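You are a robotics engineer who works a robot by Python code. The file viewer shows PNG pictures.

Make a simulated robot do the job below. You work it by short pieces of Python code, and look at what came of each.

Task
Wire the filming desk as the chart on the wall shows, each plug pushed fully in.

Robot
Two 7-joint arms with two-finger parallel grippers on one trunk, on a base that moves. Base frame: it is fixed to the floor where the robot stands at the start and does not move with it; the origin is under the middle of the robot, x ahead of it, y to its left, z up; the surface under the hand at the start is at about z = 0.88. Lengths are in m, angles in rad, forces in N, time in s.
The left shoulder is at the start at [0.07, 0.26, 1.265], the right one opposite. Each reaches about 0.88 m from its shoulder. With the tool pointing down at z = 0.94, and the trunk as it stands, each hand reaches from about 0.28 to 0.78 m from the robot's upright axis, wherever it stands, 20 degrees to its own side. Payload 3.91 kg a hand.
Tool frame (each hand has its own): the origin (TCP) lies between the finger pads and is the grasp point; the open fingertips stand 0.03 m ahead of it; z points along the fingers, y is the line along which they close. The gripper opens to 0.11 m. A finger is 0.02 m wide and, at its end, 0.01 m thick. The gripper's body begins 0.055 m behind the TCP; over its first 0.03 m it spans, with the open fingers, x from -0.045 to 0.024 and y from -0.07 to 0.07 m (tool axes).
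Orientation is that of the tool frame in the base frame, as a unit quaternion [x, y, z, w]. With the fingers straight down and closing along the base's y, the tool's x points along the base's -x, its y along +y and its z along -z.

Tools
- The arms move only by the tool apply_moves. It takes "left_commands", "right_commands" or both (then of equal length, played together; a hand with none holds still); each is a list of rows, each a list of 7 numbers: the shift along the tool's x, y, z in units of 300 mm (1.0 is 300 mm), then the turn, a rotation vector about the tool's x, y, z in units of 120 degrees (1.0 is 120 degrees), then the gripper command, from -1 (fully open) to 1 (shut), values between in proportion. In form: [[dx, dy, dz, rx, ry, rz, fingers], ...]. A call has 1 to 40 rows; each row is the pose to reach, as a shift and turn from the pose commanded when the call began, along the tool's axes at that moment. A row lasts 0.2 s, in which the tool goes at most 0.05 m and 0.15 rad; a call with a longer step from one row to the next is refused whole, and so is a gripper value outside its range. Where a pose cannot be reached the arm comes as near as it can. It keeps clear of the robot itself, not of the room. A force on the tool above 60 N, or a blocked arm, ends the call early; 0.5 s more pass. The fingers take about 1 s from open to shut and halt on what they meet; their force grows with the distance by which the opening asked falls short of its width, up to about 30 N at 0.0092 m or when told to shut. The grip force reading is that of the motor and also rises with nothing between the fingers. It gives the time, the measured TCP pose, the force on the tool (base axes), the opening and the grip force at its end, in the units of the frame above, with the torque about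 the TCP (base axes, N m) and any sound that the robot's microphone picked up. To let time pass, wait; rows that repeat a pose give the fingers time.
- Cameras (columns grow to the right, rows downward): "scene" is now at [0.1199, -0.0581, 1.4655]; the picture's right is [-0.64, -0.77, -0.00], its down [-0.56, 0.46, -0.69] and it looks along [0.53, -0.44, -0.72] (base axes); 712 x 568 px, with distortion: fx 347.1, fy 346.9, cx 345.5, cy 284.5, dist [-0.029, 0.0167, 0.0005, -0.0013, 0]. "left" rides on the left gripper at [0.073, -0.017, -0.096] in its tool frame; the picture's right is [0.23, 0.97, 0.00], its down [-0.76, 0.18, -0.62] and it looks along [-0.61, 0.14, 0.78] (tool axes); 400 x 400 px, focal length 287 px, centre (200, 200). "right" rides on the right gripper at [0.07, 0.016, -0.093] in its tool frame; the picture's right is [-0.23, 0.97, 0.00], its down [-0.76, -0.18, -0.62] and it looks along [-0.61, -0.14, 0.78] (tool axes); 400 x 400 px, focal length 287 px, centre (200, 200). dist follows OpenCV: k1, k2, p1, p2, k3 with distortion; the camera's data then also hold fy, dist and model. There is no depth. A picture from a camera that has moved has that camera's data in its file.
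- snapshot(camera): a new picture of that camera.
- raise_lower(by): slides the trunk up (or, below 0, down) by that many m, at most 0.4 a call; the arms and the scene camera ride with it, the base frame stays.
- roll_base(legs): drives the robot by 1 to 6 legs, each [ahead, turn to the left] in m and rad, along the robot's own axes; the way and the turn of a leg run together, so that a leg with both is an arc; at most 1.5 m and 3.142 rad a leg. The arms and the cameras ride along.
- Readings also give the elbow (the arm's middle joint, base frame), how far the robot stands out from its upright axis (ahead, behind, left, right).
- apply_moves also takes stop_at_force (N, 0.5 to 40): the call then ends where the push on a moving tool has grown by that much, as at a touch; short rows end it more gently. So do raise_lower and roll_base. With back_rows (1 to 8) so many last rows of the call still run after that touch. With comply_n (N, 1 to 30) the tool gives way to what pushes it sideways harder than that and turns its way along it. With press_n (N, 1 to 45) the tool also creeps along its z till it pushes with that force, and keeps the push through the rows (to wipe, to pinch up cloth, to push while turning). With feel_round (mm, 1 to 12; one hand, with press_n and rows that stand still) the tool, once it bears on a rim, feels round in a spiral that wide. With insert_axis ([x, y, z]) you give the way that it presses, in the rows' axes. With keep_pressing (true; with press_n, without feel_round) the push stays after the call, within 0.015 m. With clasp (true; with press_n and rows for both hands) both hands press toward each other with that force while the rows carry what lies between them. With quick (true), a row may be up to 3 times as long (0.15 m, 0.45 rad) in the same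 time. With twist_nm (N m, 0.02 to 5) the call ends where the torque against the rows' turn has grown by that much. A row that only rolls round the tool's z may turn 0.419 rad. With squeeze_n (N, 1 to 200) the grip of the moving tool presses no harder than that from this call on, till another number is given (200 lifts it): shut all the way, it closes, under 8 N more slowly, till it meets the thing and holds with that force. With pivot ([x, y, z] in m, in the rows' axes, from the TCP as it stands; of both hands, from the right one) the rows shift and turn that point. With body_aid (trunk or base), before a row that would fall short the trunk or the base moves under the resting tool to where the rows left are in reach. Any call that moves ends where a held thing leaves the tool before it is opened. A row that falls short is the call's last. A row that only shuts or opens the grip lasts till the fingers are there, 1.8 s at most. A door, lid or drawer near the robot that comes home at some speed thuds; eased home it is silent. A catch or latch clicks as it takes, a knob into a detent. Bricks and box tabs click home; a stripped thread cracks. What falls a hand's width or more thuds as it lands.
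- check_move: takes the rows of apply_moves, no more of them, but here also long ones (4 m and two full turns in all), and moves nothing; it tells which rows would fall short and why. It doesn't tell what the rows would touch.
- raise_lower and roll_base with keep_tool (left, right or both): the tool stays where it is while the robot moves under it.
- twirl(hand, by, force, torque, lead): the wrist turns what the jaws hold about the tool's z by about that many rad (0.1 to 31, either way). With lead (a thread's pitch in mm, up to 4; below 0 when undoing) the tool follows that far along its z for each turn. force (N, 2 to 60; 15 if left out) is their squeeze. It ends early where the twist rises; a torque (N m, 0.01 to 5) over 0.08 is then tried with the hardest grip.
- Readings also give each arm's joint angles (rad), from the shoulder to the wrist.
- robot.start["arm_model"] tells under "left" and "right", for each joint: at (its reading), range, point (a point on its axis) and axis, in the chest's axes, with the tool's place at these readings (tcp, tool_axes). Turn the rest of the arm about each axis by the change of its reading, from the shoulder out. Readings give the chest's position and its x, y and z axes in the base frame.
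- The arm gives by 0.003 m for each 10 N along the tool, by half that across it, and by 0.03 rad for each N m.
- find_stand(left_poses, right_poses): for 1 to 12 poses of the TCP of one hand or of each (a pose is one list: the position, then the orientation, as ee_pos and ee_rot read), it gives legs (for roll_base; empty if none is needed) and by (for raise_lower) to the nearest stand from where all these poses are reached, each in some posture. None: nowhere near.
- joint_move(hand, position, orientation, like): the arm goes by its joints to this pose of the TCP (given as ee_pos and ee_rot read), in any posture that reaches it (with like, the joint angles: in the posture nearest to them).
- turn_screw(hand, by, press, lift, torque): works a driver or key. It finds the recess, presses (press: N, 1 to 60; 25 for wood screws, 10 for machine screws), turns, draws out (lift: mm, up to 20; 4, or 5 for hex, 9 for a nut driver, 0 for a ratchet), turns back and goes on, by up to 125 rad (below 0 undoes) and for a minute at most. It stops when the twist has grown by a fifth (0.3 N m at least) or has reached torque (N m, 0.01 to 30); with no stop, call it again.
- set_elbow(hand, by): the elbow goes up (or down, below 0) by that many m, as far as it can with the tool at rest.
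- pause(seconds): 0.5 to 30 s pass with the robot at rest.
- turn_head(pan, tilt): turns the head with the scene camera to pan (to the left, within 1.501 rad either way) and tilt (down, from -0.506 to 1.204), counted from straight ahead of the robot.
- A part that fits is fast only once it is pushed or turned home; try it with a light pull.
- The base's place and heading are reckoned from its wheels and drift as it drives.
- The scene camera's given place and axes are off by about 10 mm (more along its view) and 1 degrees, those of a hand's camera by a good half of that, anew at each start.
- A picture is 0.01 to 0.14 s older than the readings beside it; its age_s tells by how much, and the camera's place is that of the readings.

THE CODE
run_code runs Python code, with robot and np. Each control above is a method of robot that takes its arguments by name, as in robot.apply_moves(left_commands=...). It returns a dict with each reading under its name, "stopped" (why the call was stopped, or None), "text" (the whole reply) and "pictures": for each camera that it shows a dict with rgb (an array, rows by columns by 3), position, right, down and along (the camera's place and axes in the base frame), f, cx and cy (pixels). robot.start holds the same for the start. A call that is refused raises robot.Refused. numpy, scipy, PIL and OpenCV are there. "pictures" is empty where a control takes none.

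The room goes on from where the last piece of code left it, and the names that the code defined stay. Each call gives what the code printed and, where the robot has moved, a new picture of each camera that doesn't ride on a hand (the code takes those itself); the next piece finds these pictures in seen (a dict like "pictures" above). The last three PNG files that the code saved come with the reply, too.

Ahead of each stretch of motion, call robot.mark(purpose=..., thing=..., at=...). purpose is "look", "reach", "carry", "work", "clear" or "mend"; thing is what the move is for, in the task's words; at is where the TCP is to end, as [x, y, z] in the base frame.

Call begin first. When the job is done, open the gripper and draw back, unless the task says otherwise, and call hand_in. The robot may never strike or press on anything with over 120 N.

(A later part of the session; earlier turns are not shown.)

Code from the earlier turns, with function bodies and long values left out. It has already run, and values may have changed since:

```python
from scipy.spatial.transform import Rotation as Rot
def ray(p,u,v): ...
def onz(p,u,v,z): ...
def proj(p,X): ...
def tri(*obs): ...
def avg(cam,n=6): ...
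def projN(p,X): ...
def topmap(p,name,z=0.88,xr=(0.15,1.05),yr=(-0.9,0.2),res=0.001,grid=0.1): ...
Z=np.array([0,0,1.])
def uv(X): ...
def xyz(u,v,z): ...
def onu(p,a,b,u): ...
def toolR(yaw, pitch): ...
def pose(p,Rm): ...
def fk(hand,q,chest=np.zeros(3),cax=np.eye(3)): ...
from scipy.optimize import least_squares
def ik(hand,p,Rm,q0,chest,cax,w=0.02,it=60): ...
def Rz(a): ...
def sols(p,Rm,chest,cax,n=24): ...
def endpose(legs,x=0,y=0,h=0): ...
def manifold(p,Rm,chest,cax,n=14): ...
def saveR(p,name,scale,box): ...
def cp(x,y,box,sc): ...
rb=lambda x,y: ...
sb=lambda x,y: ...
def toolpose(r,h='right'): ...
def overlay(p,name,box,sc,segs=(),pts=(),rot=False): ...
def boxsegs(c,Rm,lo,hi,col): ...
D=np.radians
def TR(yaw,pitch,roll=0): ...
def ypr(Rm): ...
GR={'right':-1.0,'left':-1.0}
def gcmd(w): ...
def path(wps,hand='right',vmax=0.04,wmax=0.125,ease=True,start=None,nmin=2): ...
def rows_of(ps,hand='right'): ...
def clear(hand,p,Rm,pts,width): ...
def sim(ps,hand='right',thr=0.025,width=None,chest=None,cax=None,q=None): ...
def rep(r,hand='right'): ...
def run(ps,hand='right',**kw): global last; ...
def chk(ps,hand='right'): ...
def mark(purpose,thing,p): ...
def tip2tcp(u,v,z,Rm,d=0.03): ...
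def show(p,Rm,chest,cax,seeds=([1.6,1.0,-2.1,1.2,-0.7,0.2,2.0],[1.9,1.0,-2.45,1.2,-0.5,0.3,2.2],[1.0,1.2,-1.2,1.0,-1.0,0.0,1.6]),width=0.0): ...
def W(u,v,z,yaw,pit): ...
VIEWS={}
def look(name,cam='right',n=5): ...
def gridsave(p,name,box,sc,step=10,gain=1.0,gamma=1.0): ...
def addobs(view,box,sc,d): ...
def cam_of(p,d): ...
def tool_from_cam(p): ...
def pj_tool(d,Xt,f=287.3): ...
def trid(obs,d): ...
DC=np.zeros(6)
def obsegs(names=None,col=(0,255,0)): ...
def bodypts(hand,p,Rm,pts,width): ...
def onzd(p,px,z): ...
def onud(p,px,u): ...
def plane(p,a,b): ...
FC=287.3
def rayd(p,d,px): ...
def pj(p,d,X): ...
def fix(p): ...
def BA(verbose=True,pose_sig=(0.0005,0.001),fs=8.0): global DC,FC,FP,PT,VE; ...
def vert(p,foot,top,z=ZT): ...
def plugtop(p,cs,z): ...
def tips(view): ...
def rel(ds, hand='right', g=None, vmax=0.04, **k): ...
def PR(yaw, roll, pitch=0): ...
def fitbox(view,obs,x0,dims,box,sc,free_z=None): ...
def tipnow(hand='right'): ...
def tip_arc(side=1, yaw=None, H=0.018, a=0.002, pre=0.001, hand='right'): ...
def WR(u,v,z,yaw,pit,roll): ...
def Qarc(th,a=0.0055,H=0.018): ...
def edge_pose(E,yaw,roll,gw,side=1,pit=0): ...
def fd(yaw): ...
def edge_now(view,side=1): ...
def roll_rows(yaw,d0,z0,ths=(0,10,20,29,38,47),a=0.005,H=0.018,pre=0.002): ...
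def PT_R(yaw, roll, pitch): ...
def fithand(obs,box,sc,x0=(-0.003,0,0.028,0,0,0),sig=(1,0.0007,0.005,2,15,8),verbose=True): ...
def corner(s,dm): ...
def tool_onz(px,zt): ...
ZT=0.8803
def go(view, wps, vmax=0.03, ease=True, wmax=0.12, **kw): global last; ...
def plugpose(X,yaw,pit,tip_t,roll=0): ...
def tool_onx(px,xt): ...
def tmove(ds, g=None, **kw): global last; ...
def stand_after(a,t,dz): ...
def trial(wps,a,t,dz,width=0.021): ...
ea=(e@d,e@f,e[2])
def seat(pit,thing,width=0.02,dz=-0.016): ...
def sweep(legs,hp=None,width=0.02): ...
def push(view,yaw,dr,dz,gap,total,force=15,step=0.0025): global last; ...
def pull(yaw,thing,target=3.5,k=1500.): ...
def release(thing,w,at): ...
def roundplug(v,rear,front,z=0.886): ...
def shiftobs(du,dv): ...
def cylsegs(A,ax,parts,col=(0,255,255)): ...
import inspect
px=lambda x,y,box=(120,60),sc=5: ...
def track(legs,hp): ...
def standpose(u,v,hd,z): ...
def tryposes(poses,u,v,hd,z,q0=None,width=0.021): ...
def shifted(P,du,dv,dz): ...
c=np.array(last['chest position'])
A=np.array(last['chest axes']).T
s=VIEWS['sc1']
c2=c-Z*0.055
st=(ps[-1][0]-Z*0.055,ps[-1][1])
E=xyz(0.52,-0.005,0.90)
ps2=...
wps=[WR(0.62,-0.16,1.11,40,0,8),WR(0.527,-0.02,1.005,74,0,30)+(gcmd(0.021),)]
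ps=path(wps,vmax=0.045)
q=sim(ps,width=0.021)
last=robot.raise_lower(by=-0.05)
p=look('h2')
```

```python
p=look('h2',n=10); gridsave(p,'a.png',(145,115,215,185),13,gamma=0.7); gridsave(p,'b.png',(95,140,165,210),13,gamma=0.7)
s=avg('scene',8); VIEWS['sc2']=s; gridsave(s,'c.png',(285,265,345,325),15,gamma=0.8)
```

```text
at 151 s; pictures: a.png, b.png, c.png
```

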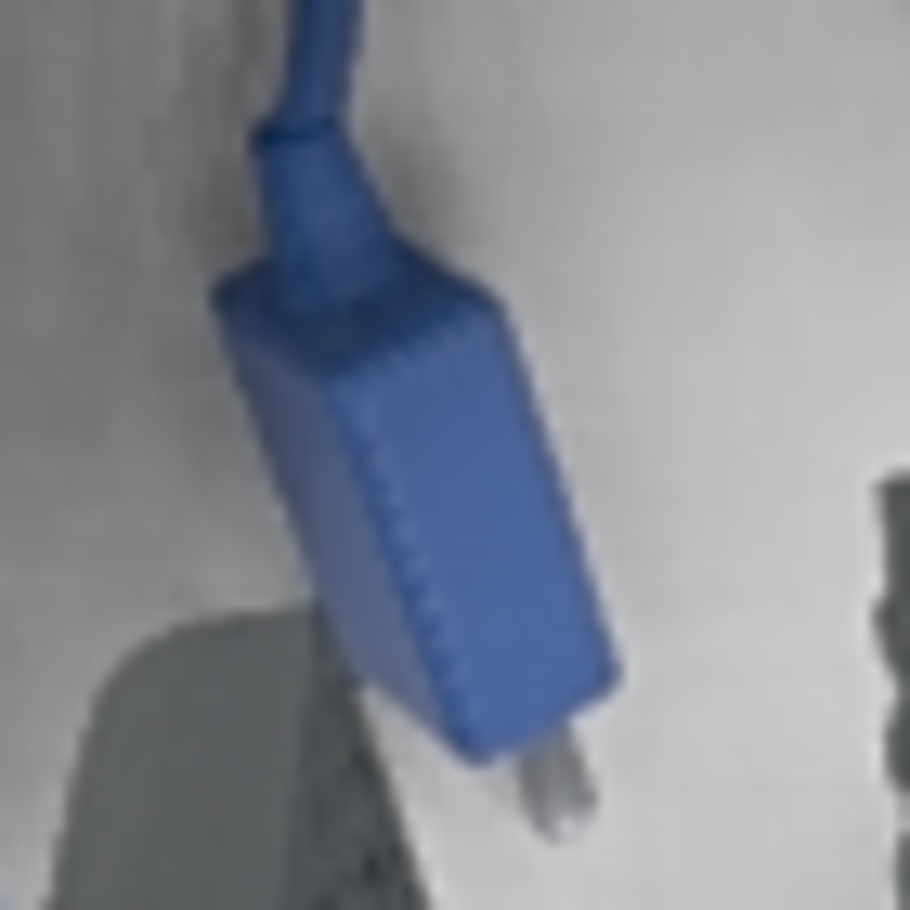

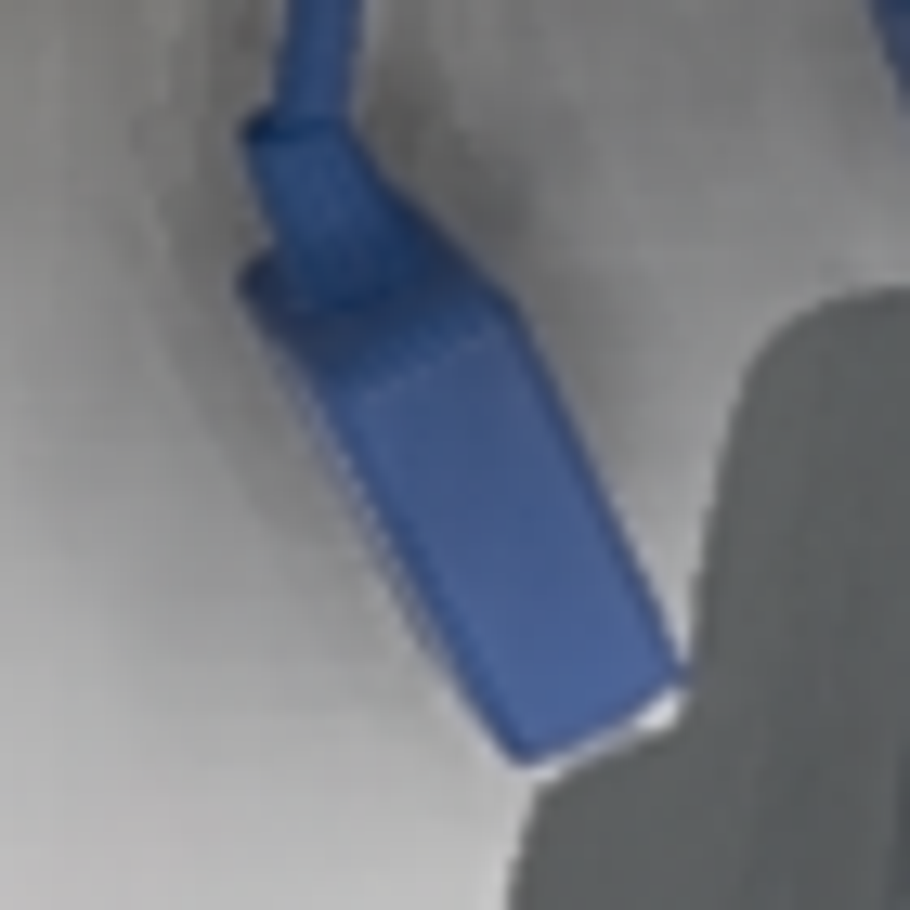

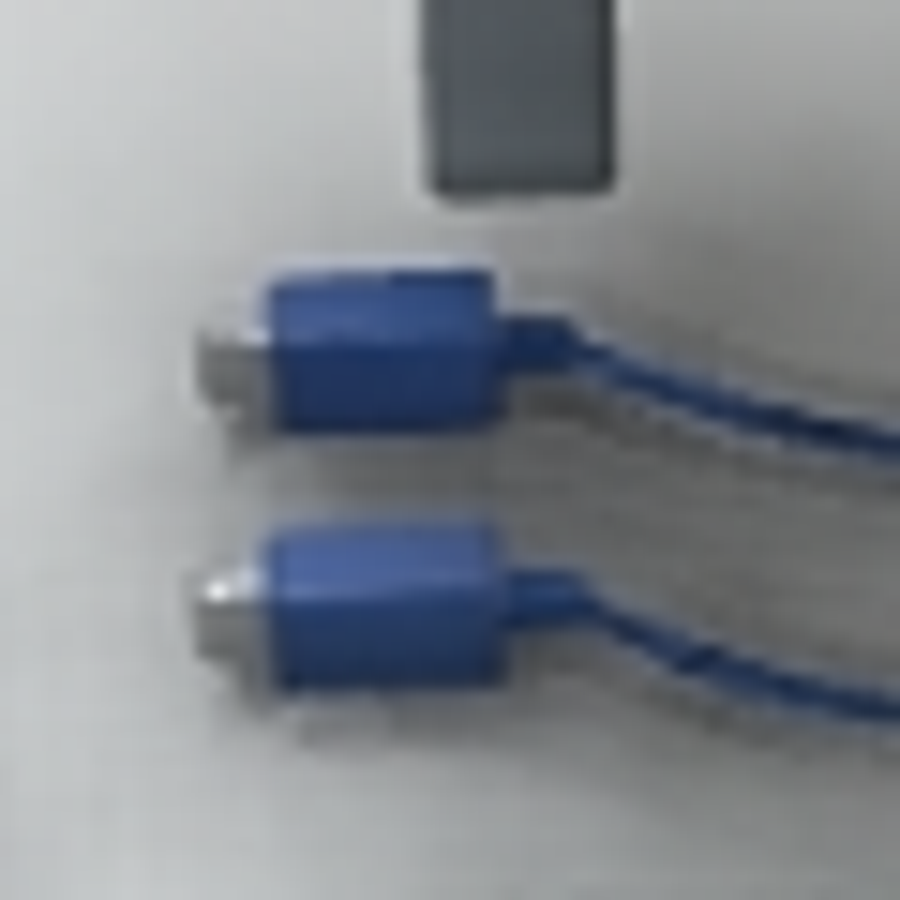

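```python
def fitfree(view,obs,box,sc,x0):
    p=VIEWS[view]
    def res(x):
        dm=x[3:6]; c=xyz(x[0],x[1],ZT+dm[2]/2);Rm=PR(x[2],0)
        return np.concatenate([(pj(p,DC,c+Rm@(np.array(s)*dm/2))-(np.array(box)+np.array(px)/sc)) for s,px in obs])
    so=least_squares(res,x0,x_scale=[1e-3,1e-3,1,1e-3,1e-3,1e-3]); print(so.x,np.round(so.fun,1)); return so.x
xn=fitfree('h2',[((-1,-1,-1),(208,292)),((-1,-1,1),(335,378)),((-1,1,1),(497,297)),((1,1,1),(625,680)),((1,-1,1),(474,768)),((1,-1,-1),(350,672))],(145,115),13,[0.52,0,74,0.027,0.011,0.02])
xf=fitfree('h2',[((-1,-1,-1),(235,280)),((-1,-1,1),(338,400)),((-1,1,1),(513,303)),((1,1,1),(690,683)),((1,-1,1),(520,772))],(95,140),13,[0.56,0,74,0.027,0.011,0.02])
print('blade tip',uv(onzd(p,px(568,835,(145,115),13),ZT+0.017)))
f,d=fd(xn[2]); print('sep',(xyz(xf[0],xf[1],0)-xyz(xn[0],xn[1],0))@d,(xyz(xf[0],xf[1],0)-xyz(xn[0],xn[1],0))@f)
for r_,f_ in [((543,268),(581,320)),((620,175),(653,235))]:
    roundplug(p,(r_[0]/2.4,r_[1]/2.4),(f_[0]/2.4,f_[1]/2.4),0.8865)
print(ea)
```

```text
[ 0.518   0.0047 74.8975  0.0269  0.0109  0.017 ] [ 0.2  0.  -0.3  0.2  0.1 -0.2 -0.   0.3 -0.1  0.1  0.2 -0.4]
[ 0.5568 -0.0063 74.3538  0.026   0.0107  0.0182] [ 0.2 -0.2 -0.4 -0.1  0.2  0.3 -0.1 -0.1  0.2  0. ]
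blade tip [0.5245 0.0247 0.8973]
sep 0.04036739921317618 -0.0005524980257061212
rear [0.4657 0.0075 0.8865] front [0.4616 0.0345 0.8865] len 0.0273 yaw 98.7
rear [0.4266 0.0002 0.8865] front [0.4224 0.0276 0.8865] len 0.0277 yaw 98.7
(np.float64(-0.0016199913564670378), np.float64(-0.003296003938221717), np.float64(0.01265236482723242))
at 151 s; pictures: none, as the robot has not moved
```

```python
gridsave(VIEWS['g2'],'a.png',(175,245,235,285),14,gamma=0.8); gridsave(VIEWS['g7'],'b.png',(40,180,130,270),10,gamma=0.7); gridsave(VIEWS['h1'],'c.png',(0,80,60,120),14,gamma=0.8)
print([k for k in VIEWS])
```

```text
['a1', 'a2', 'a3', 'a4', 'a5', 'a6', 'a7', 'a8', 'b1', 'b2', 'b3', 'b4', 'b5', 'b6', 'b7', 'b8', 'b9', 'b10', 'b11', 'b12', 'b13', 'b14', 'b15', 'c1', 'c2', 'c3', 'c4', 'c5', 'c6', 'c7', 'c8', 'd1', 'd2', 'd3', 'd4', 'd5', 'd6', 'e1', 'e2', 'e3', 'e4', 'e5', 'e6', 'e7', 'f1', 'f2', 'f3', 'f4', 'f5', 'f6', 'f7', 'f8', 'g0', 'g1', 'g2', 'g3', 'g4', 'g5', 'g6', 'g7', 'g8', 'g9', 'h0', 'h1', 'sc1', 'h2', 'sc2']
at 151 s; pictures: a.png, b.png, c.png
```

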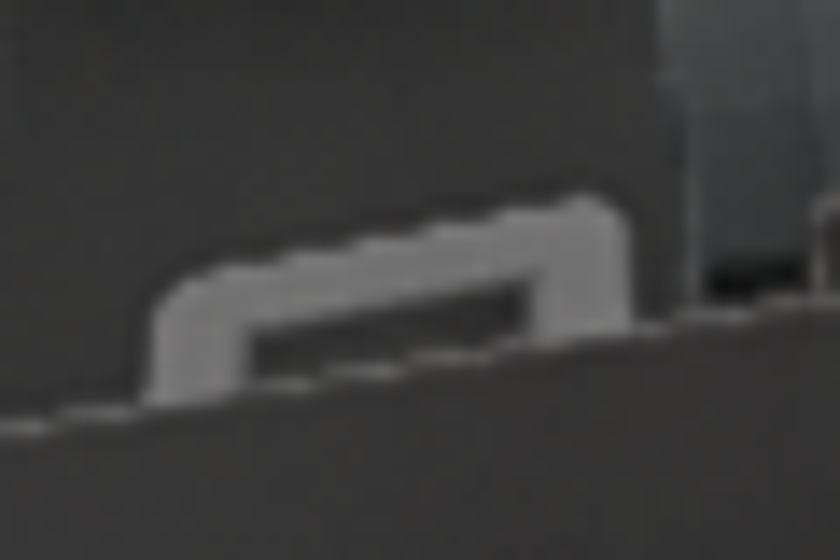

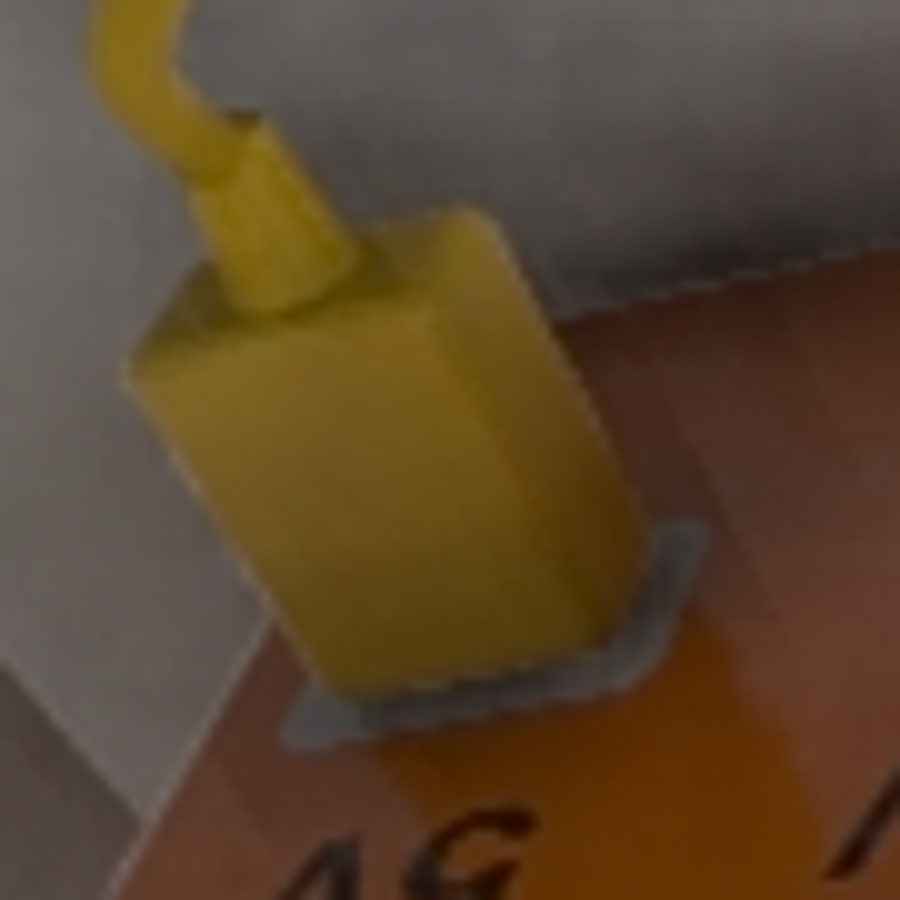

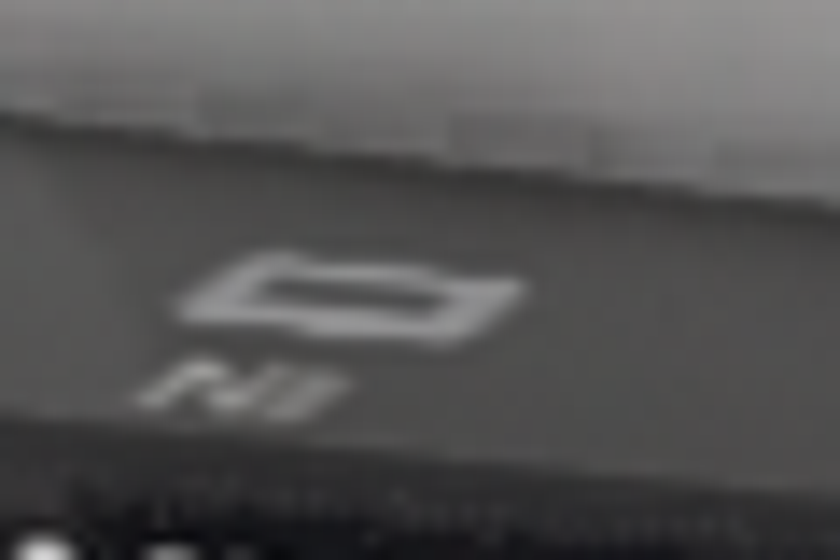

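```python
def dist(view,a,b,box,sc,z): return np.linalg.norm(onzd(VIEWS[view],px(*a,box,sc),z)-onzd(VIEWS[view],px(*b,box,sc),z))
print('mon plate',dist('g2',(152,350),(628,250),(175,245),14,0.9165),'slot',dist('g2',(245,332),(538,270),(175,245),14,0.9165))
print('5V plate',dist('g7',(283,750),(655,680),(40,180),10,0.926),'yellow',dist('g7',(128,378),(432,308),(40,180),10,0.9245))
```

```text
mon plate 0.026305550989787357 slot 0.01620346394765906
5V plate 0.025510418624432516 yellow 0.01957733638673442
at 151 s; pictures: none, as the robot has not moved
```

```python
YW=74.9; f,d=fd(YW); C=xyz(xn[0]-0.0005,xn[1]+0.0003,ZT+0.0098)
E=C+Z*0.0098+Z*0.003+0.0003*d-0.003*f
wps=[edge_pose(E+Z*0.02-0.002*d,YW,30,0.021,side=-1),edge_pose(E,YW,30,0.021,side=-1)]
ps=path(wps,vmax=0.025); sim(ps,width=0.021)
mark('reach','blue plug for MONITOR IN',ps[-1][0]); go('h2',wps,vmax=0.025)
p=look('h3',n=8); print(uv(edge_now('h3',-1)-C)); gridsave(p,'a.png',(60,80,300,280),4,gamma=0.7); gridsave(p,'b.png',(150,120,250,220),9,gamma=0.7)
```

```text
sim rows 4 err 0.0001 q [-0.97  2.45  0.37  1.92 -0.55  0.7   1.87] elbow [ 0.548 -0.188  1.332] {'fing-table': (0.008, 3)}
t 152.5 stop: None | tcp [ 0.541  -0.004   0.9241] ypr [75.03  0.03 30.09] F [-0.5  0.4  2.6] w 0.0212 gf 0.0 | q [-0.97  2.45  0.37  1.92 -0.56  0.7   1.86] elbow [ 0.547 -0.189  1.33 ] chest z 1.1871
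    ["right joints allow a turn about the tool's z of: [1.222, -4.887]"]
[ 0.0011 -0.0023  0.0134]
at 153 s; pictures: scene, a.png, b.png
```

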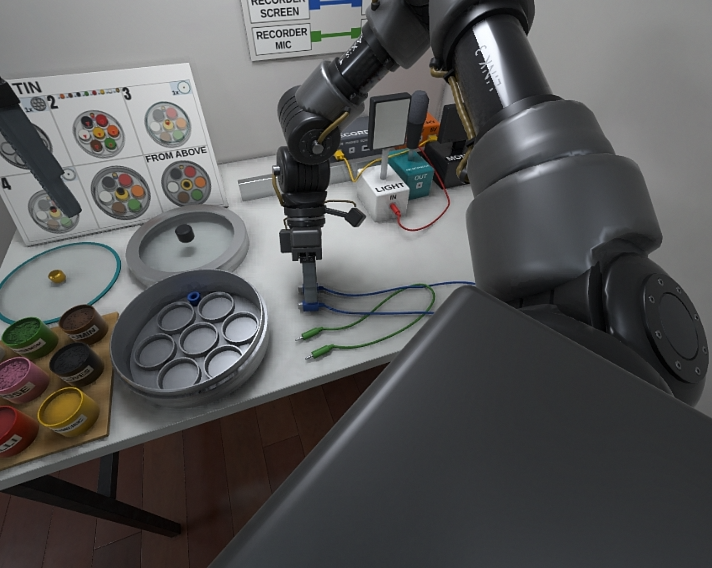

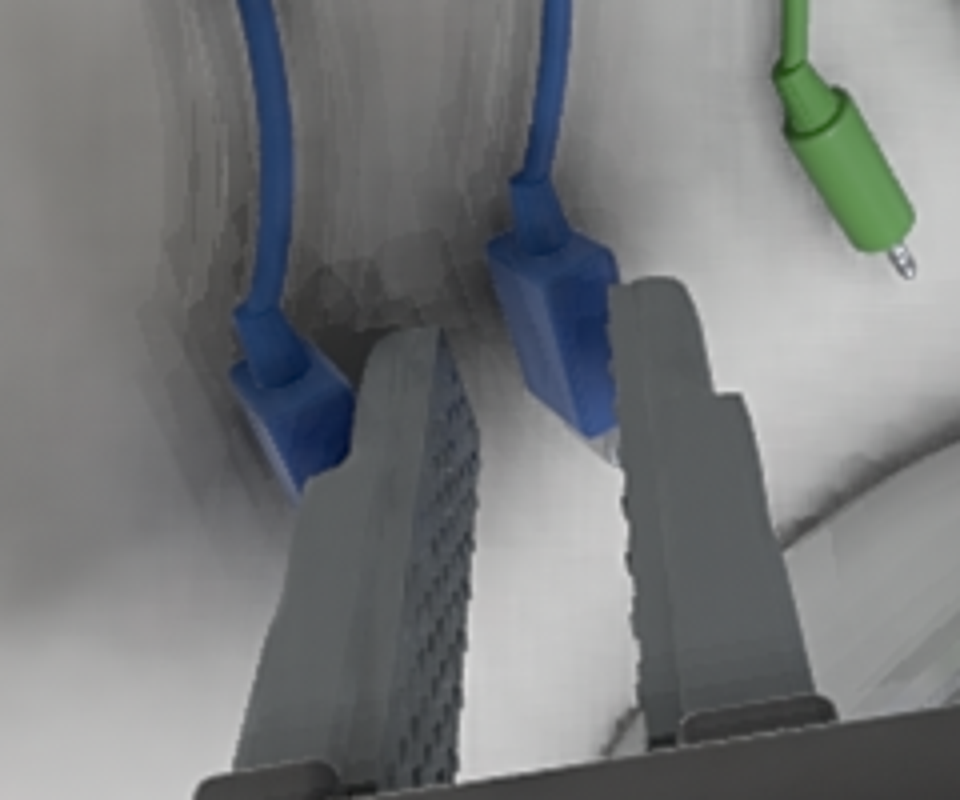

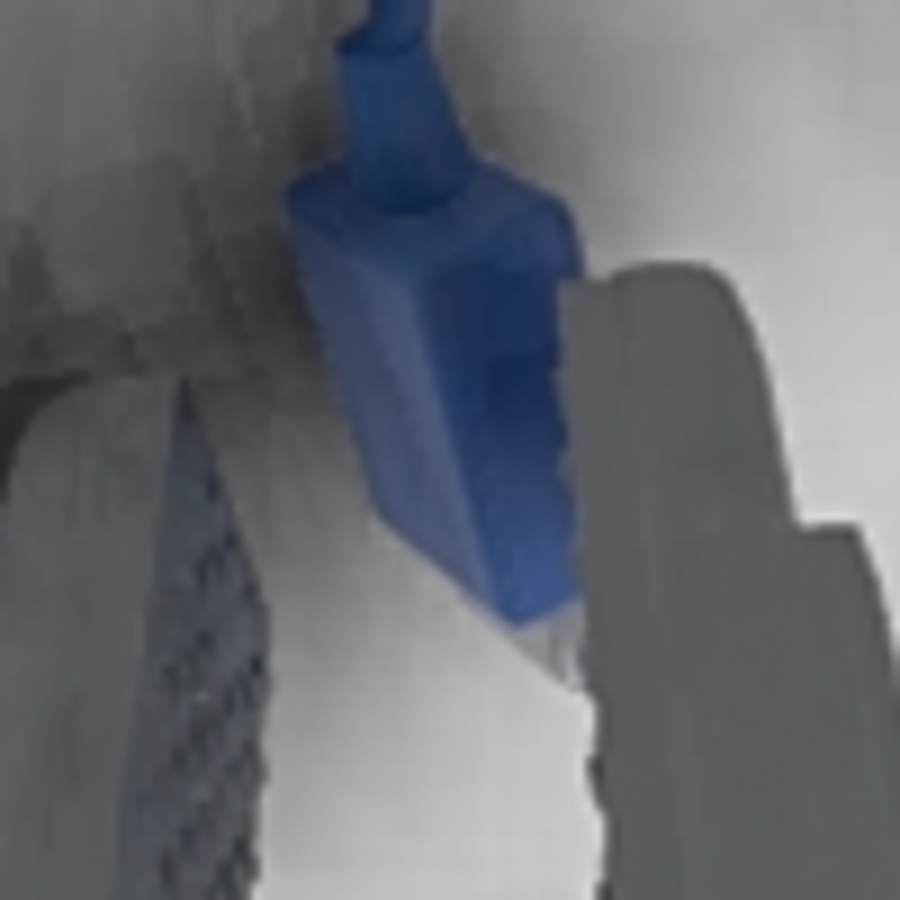

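```python
dm=(0.027,0.011,0.019)
xb=fitbox('h3',[((-1,-1,-1),(284,192)),((-1,-1,1),(412,290)),((-1,1,1),(570,200)),((1,-1,1),(515,632)),((1,-1,-1),(376,520))],[xn[0],xn[1],ZT+0.0095,YW,0],dm,(150,120),9)
xfb=fitbox('h3',[((-1,-1,-1),(228,373)),((-1,-1,1),(283,432)),((-1,1,1),(357,392)),((1,-1,-1),(298,497))],[xf[0],xf[1],ZT+0.0095,YW,0],dm,(60,80),4)
en=edge_now('h3',-1); Cb=xyz(*xb[:3]); f,d=fd(xb[3]); eb=((en-Cb)@d,(en-Cb)@f,(en-Cb)[2]); print('eb',eb)
print('sep',(xyz(*xfb[:3])-Cb)@d)
print([np.round(robot.snapshot(camera='right').get('right_contact_force',0),1) for i in range(3)])
p=VIEWS['h3']; gridsave(p,'a.png',(105,140,185,220),11,gamma=0.6)
```

```text
[ 0.5192  0.0054  0.8887 75.1477  0.9847] [-0.9 -0.6  0.3 -0.6 -0.   0.7  0.1  0.6  0.6  0.1 -0.5]
[ 0.5579 -0.0037  0.887  74.7887 -0.8195] [ 1.  -0.8 -1.4 -1.3 -0.6 -1.4  1.6  4.4 -1.4]
eb (np.float64(3.522975012263502e-05), np.float64(-0.002728723268385469), np.float64(0.014787803478787942))
sep 0.03970600561908481
[np.int64(0), np.int64(0), np.int64(0)]
at 153 s; pictures: a.png
```

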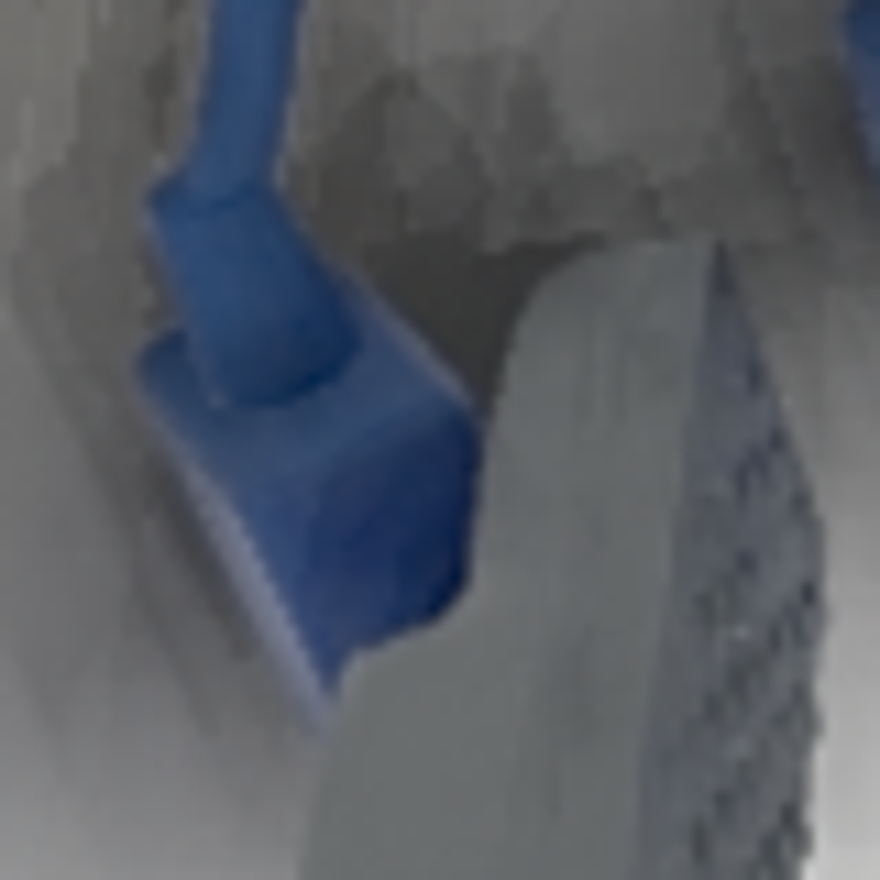

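```python
def roll_rows2(yaw,d0,z0,side=-1,ths=(0,10,20,29,38,47),leans=(30,)*6,pre_leans=(30,),a=0.005,H=0.018,pre=0.002,gw=0.021):
    # d0: shift toward the tipping side; the fingertip's inner edge follows the plug's arc
    p,Rm=toolpose(last); f,d=fd(yaw); dd=side*d; e_t=np.array([0,-side*gw/2,0.03]); E0=p+Rm@e_t; l0=ypr(Rm)[2]; ps=[]
    def pose(E,lean):
        Rn=Rot.from_rotvec(f*D(-side*lean-l0)).as_matrix()@Rm; return (E-Rn@e_t,Rn,GR['right'])
    for i,l in enumerate(pre_leans):
        k=(i+1)/len(pre_leans); ps.append(pose(E0+dd*d0*k+Z*z0*0.7*k*k,l))
    for th,l in zip(ths,leans):
        dq=Qarc(th,a,H)-Qarc(0,a,H); ps.append(pose(E0+dd*(d0+dq[0])+Z*(z0+dq[1]-pre),l))
    return ps
ps=roll_rows2(75.1,0.0001,-0.0034,leans=(17,19,24,29,30,30),pre_leans=(23,17))
for p_,R_,g_ in ps: print(np.round(uv(p_+R_@np.array([0,0.0105,0.03])-Cb),4),ypr(R_))
sim(ps,width=0.021)
mark('work','blue plug (roll it off its edge into the jaws)',ps[-1][0])
run(ps,stop_at_force=18)
p=look('h4',n=8); gridsave(p,'a.png',(60,80,300,280),4,gamma=0.7)
```

```text
[-0.0016 -0.0031  0.0141] [75.04  0.03 23.  ]
[-0.0017 -0.0031  0.0123] [75.04  0.04 17.  ]
[-0.0017 -0.0031  0.0093] [75.04  0.04 17.  ]
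[-0.0048 -0.0023  0.0099] [75.04  0.04 19.  ]
[-0.0079 -0.0015  0.0099] [75.04  0.03 24.  ]
[-0.0107 -0.0007  0.0095] [75.03  0.03 29.  ]
[-0.0134 -0.      0.0086] [75.03  0.03 30.  ]
[-0.016   0.0007  0.0072] [75.03  0.03 30.  ]
sim rows 8 err 0.0002 q [-0.99  2.45  0.39  1.96 -0.54  0.65  1.89] elbow [ 0.55  -0.187  1.327] {'fing-table': (0.001, 7)}
t 154.5 stop: None | tcp [ 0.5273 -0.0016  0.9177] ypr [75.11 -0.06 30.13] F [-2.3 -0.4  3.2] w 0.0224 gf 2.0 | q [-1.    2.42  0.43  1.96 -0.59  0.65  1.88] elbow [ 0.55  -0.193  1.326] chest z 1.1863
    ["right joints allow a turn about the tool's z of: [1.222, -4.887]"]
at 155 s; pictures: scene, a.png
```

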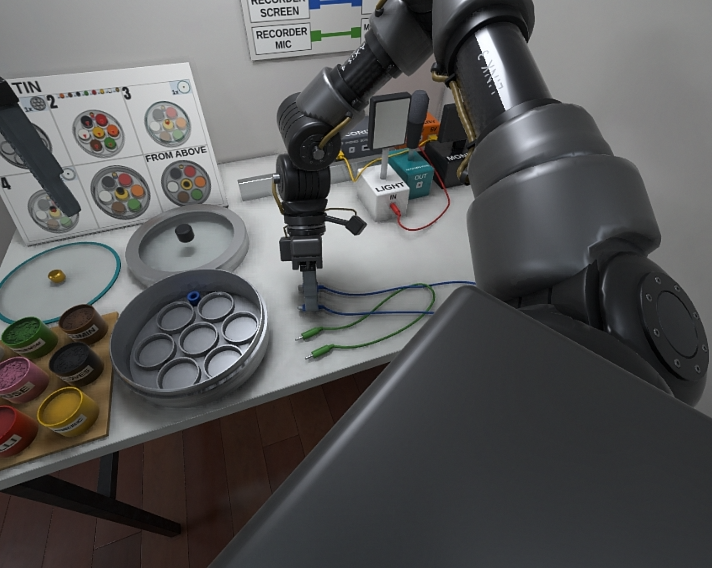

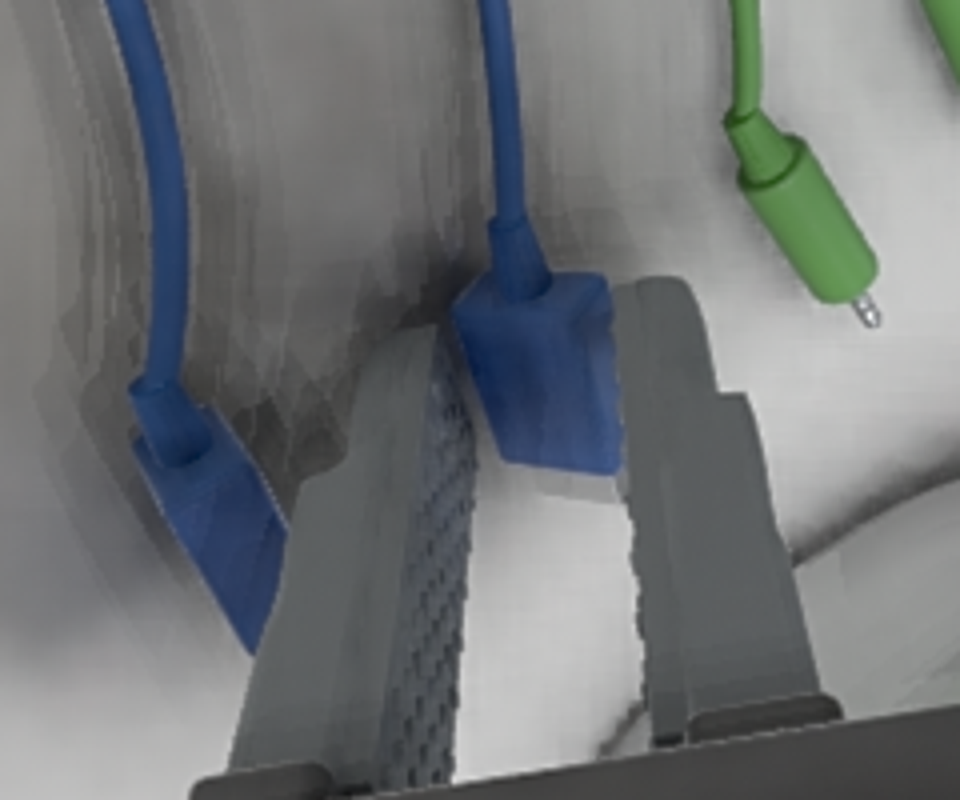

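```python
p=VIEWS['h4']; gridsave(p,'a.png',(150,120,250,220),9,gamma=0.6)
xb2=fitbox('h4',[((-1,-1,-1),(453,318)),((-1,-1,1),(572,322)),((-1,1,1),(607,272)),((-1,1,-1),(487,273)),((1,-1,-1),(505,463)),((1,-1,1),(618,476))],[xb[0]-0.008,xb[1],ZT+0.0105,YW,-40],dm,(60,80),4)
t,Rt=tool_from_cam(p); C2=xyz(*xb2[:3]); R2=PR(xb2[3],xb2[4])
for s_ in [(0,-1,-1),(0,-1,1),(0,1,1),(0,1,-1)]:
    X=C2+R2@corner(s_,dm); print(s_,np.round(Rt.T@(X-t),4),round(X[2],4))
```

```text
[  0.5117   0.0084   0.8895  76.4089 -33.5258] [-0.7 -0.5  0.1 -0.3 -0.2  0.4  0.1 -0.3  0.4  0.5  0.4  0.4 -0.7]
(0, -1, -1) [-0.0047 -0.0104  0.0331] 0.8846
(0, -1, 1) [-0.0044  0.0066  0.0246] 0.9004
(0, 1, 1) [-0.0042  0.0115  0.0345] 0.8943
(0, 1, -1) [-0.0045 -0.0055  0.043 ] 0.8785
at 155 s; pictures: a.png
```

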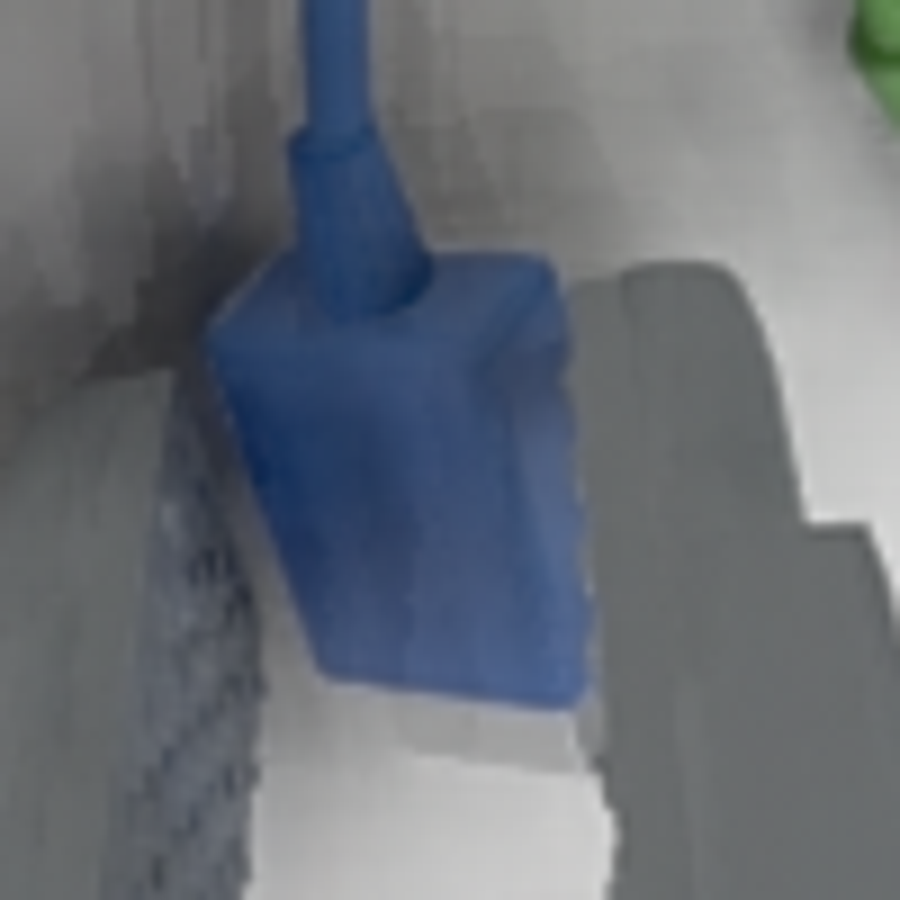

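```python
def finish_rows(view,yaw,th0,side=-1,ths=(41,50,60,70,80,90),pits=(0,0,2,5,8,10),a=0.003,H=0.0192,gw=0.021,clr=0.0014):
    t,Rt=tool_from_cam(VIEWS[view]); f,d=fd(yaw); dd=side*d; e_t=np.array([0,-side*gw/2,0.03]); E0=t+Rt@e_t; ps=[]
    for th,pit in zip(ths,pits):
        dq=Qarc(th,a,H)-Qarc(th0,a,H); E=E0+dd*dq[0]+Z*dq[1]; E[2]=max(E[2],ZT+clr+0.01*np.sin(D(abs(pit))))
        for lean in np.arange(30,-0.1,-0.5):
            Rn=TR(yaw,pit,-side*lean); c=E-Rn@e_t
            low=min((c+Rn@np.array([x,side*(gw/2+0.009),0.03]))[2] for x in (-0.01,0.01))
            if low>=ZT+clr: break
        if th==90: Rn=TR(yaw,pit,0); c=E-Rn@e_t
        ps.append((c,Rn,GR['right'])); print(th,np.round(uv(E),4),ypr(Rn))
    return ps
def runv(view,ps,**kw):
    global last
    p0,R0_=tool_from_cam(VIEWS[view]); rows=[list(map(float,R0_.T@(p-p0)/0.3))+list(map(float,Rot.from_matrix(R0_.T@Rm).as_rotvec()/D(120)))+[g] for p,Rm,g in ps]
    last=robot.apply_moves(right_commands=rows,**kw); GR['right']=ps[-1][2]; rep(last); return last
ps=finish_rows('h4',75.5,33.5,ths=(41,49,57,65,73,81,90),pits=(0,0,1,3,5,8,10)); sim(ps,width=0.021)
print([round(float(Rot.from_matrix(a_[1].T@b_[1]).magnitude()),3) for a_,b_ in zip(ps[:-1],ps[1:])])
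```

```text
41 [0.5019 0.0064 0.8965] [75.5 -0.  29.5]
49 [0.4998 0.0069 0.8949] [75.5 -0.  26. ]
57 [0.4979 0.0074 0.893 ] [75.5  1.  21.5]
65 [0.4963 0.0078 0.8909] [75.5  3.  16.5]
73 [0.495  0.0082 0.8885] [75.5  5.  11. ]
81 [0.494  0.0084 0.886 ] [75.5  8.   5.5]
90 [0.4933 0.0086 0.8834] [75.5 10.   0. ]
sim rows 7 err 0.0001 q [-0.91  2.43  0.43  2.41 -0.62 -0.19  2.1 ] elbow [ 0.54  -0.198  1.345] {'fing-table': (0.002, 0)}
[0.061, 0.08, 0.094, 0.102, 0.109, 0.102]
at 155 s; pictures: none, as the robot has not moved
```

```python
mark('work','blue plug (roll it flat in the jaws)',ps[-1][0])
runv('h4',ps,stop_at_force=15)
p=look('h5',n=8); print(tips('h5')); gridsave(p,'a.png',(60,80,300,280),4,gamma=0.7)
```

```text
t 156.4 stop: None | tcp [ 0.502  -0.0009  0.9117] ypr [75.51  9.98 -0.04] F [ 0.5 -0.1  2.5] w 0.0212 gf 0.1 | q [-0.92  2.42  0.44  2.41 -0.63 -0.2   2.1 ] elbow [ 0.544 -0.201  1.34 ] chest z 1.1868
    ["right joints allow a turn about the tool's z of: [0.873, -5.061]"]
[0.505  0.0065 0.8819]
at 156 s; pictures: scene, a.png
```

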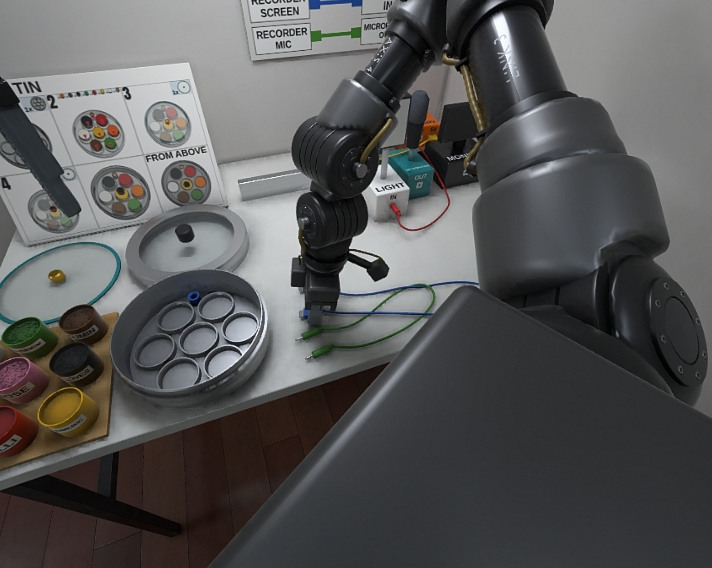

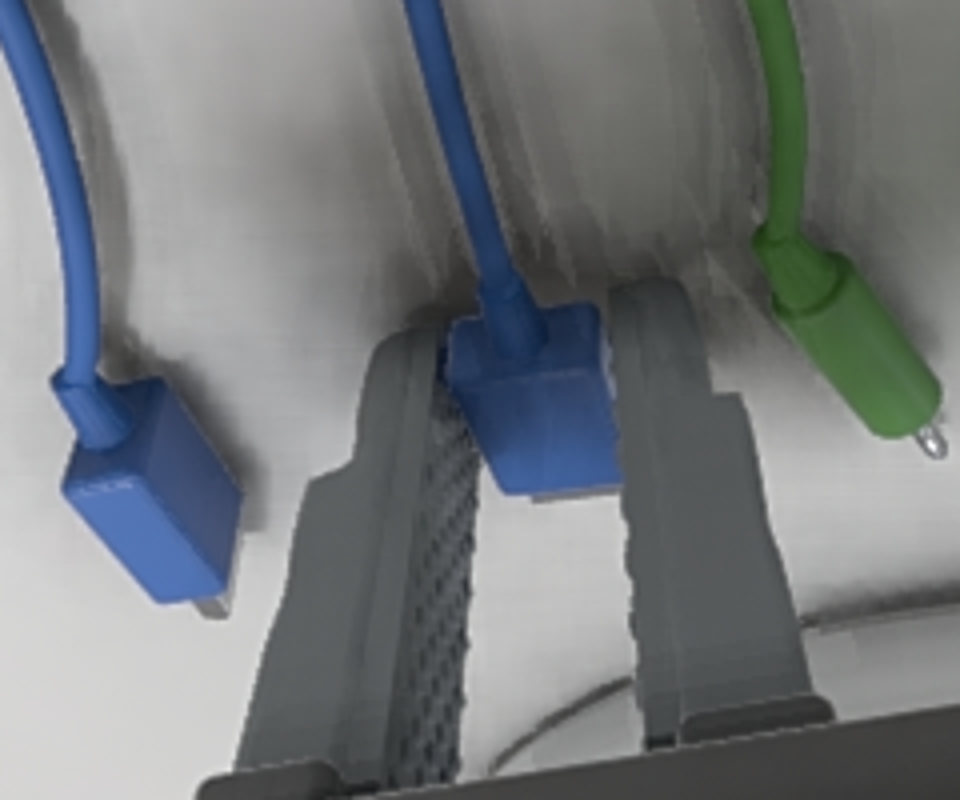

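```python
p=VIEWS['h5']; gridsave(p,'a.png',(150,130,250,230),9,gamma=0.6)
print(dm)
```

```text
(0.027, 0.011, 0.019)
at 156 s; pictures: a.png
```

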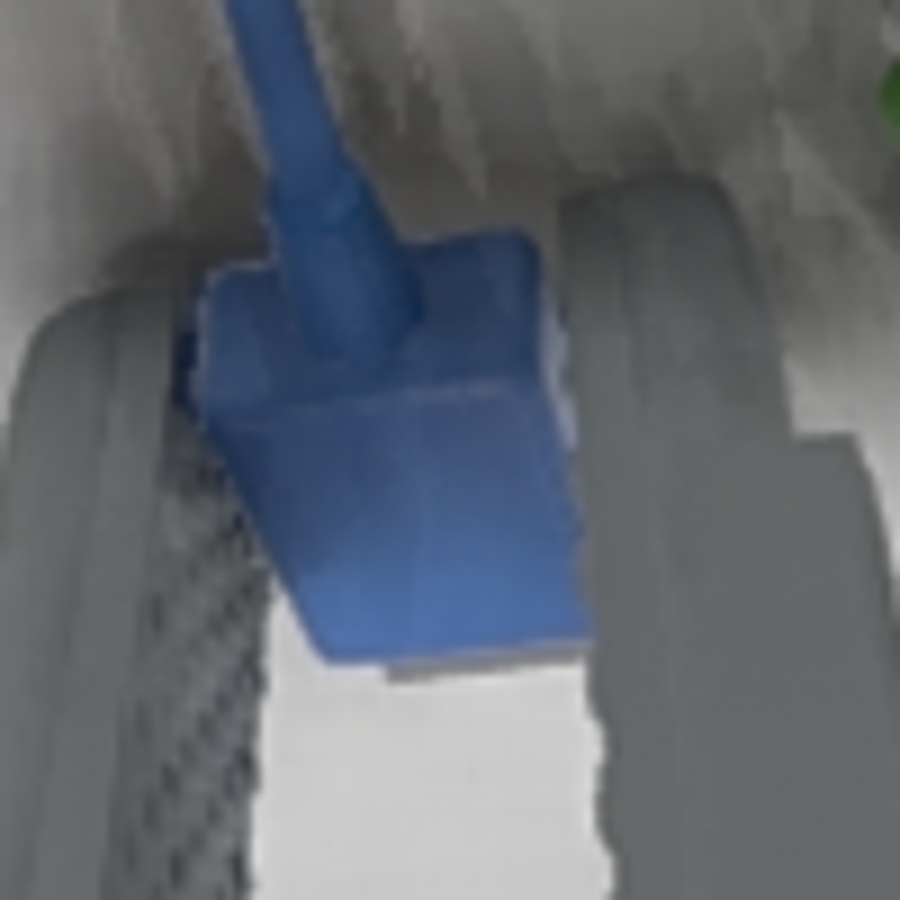

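```python
DM=(0.027,0.0192,0.011)
obs=[(corner((-1,-1,-1),DM),(203,272)),(corner((-1,1,-1),DM),(536,226)),(corner((-1,1,1),DM),(540,378)),(corner((-1,-1,1),DM),(194,424)),(corner((1,-1,1),DM),(325,668))]
x=fithand(obs,(150,130),9,x0=(-0.003,0,0.026,0,0,-10),sig=(1,0.001,0.005,5,15,8))
t,Rt=tool_from_cam(p); Rp=Rt@PT_R(*x[3:]); print('centre',uv(t+Rt@x[:3]),'fwd',uv(Rp[:,0]),'left',uv(Rp[:,1]))
for s_ in [(-1,-1,-1),(-1,1,-1),(1,-1,-1),(1,1,-1)]: print(s_,(t+Rt@x[:3]+Rp@corner(s_,DM))[2])
```

```text
x [ -0.0025   0.0001   0.0239  -0.0034   5.2431 -18.7476] sd [0.0008 0.0003 0.0012 0.7065 1.0424 0.8835] res [ 0.4 -0.2 -0.2 -0.4 -0.3  0.2  0.2  0.2 -0.2  0.2]
centre [0.5052 0.0079 0.8884] fwd [ 0.2481  0.9569 -0.1509] left [-0.9608  0.263   0.0878]
(-1, -1, -1) 0.8841692990684761
(-1, 1, -1) 0.8858560060335052
(1, -1, -1) 0.8800938626458059
(1, 1, -1) 0.881780569610835
at 156 s; pictures: none, as the robot has not moved
```

```python
p_,Rm=toolpose(last); mark('reach','blue plug for MONITOR IN',p_)
tmove([(0,0,-0.0007,1.0)]*3,squeeze_n=200)
p=look('h6',n=8); gridsave(p,'a.png',(150,130,250,230),9,gamma=0.6)
```

```text
t 157.3 stop: None | tcp [ 0.5018 -0.0012  0.9117] ypr [75.51  9.98 -0.04] F [ 1.3 -0.1  0. ] w 0.0195 gf 30.2 | q [-0.92  2.42  0.44  2.41 -0.63 -0.2   2.1 ] elbow [ 0.544 -0.201  1.34 ] chest z 1.1868
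    ['left_mean force: [-0.1, -0.25, -0.26]', 'right_mean force: [0.19, -0.27, 0.5]', "right joints allow a turn about the tool's z of: [0.873, -5.061]"]
at 157 s; pictures: scene, a.png
```

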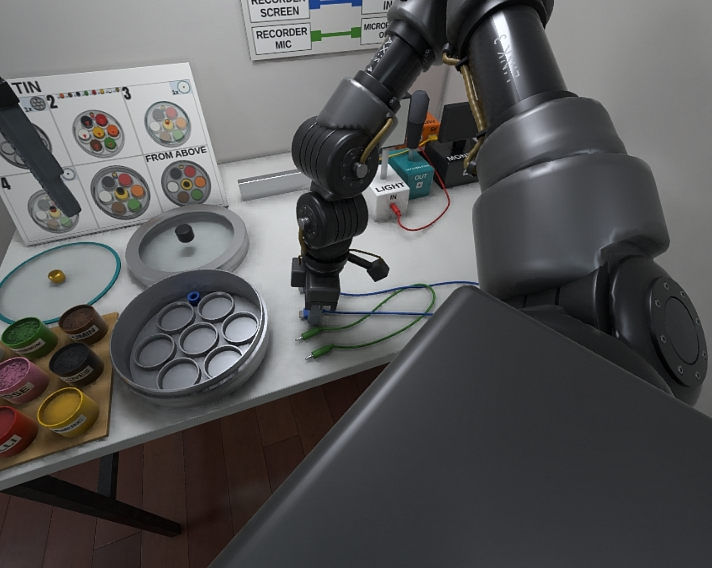

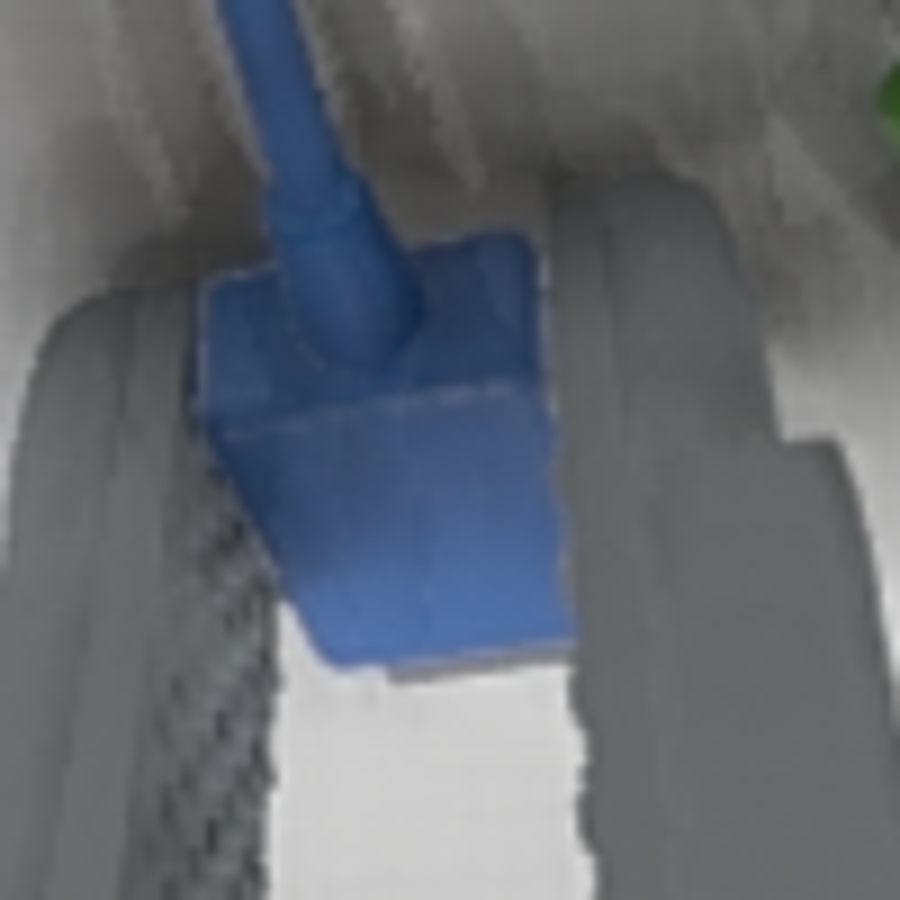

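```python
obs=[(corner((-1,-1,-1),DM),(201,279)),(corner((-1,1,-1),DM),(535,226)),(corner((-1,1,1),DM),(541,380)),(corner((-1,-1,1),DM),(198,436)),(corner((1,-1,1),DM),(329,673))]
x=fithand(obs,(150,130),9,x0=(-0.003,0,0.025,0,0,-15),sig=(1,0.0005,0.005,2,15,8))
RP=PT_R(*x[3:]); TIP=x[:3]+RP@np.array([0.0225,0,0]); print(TIP)
print('blade corner px',(pj_tool(DC,x[:3]+RP@np.array([0.0225,-0.0072,0.002]),FC)-np.array([150,130]))*9)
def plugpose2(X,yaw,RP,TIP,pitch=0,roll=0):
    Rm=PR(yaw,roll,pitch)@RP.T; return (X-Rm@TIP,Rm)
S=xyz(0.774,-0.476,0.919); YW=0.0; f,d=fd(YW)
fin=plugpose2(S-0.012*f+Z*0.002,YW,RP,TIP); print(ypr(fin[1]),uv(fin[0]))
wps=[W(0.51,0.0,0.95,73,11),W(0.55,-0.12,1.05,52,13),W(0.62,-0.30,1.06,25,16),plugpose2(S-0.04*f+Z*0.06-0.015*d,YW+3,RP,TIP),fin]
ps=path(wps,vmax=0.045); sim(ps,width=0.02); chk(ps)
```

```text
x [ -0.0025   0.0002   0.0236   0.2844   3.9237 -19.4651] sd [0.0008 0.0003 0.0011 0.659  0.9985 0.8757] res [ 0.3 -0.  -0.3 -0.3 -0.   0.2  0.1 -0.  -0.1  0.1]
[-0.0237  0.0003  0.0311]
blade corner px [397.2192 689.2193]
[-0.27 19.48 -3.83] [ 0.7293 -0.4747  0.9424]
sim rows 17 err 0.0002 q [ 0.31  1.67 -0.48  1.15 -1.11  0.06  1.66] elbow [ 0.407 -0.433  1.216] {}
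every row is in reach
at 157 s; pictures: scene
```

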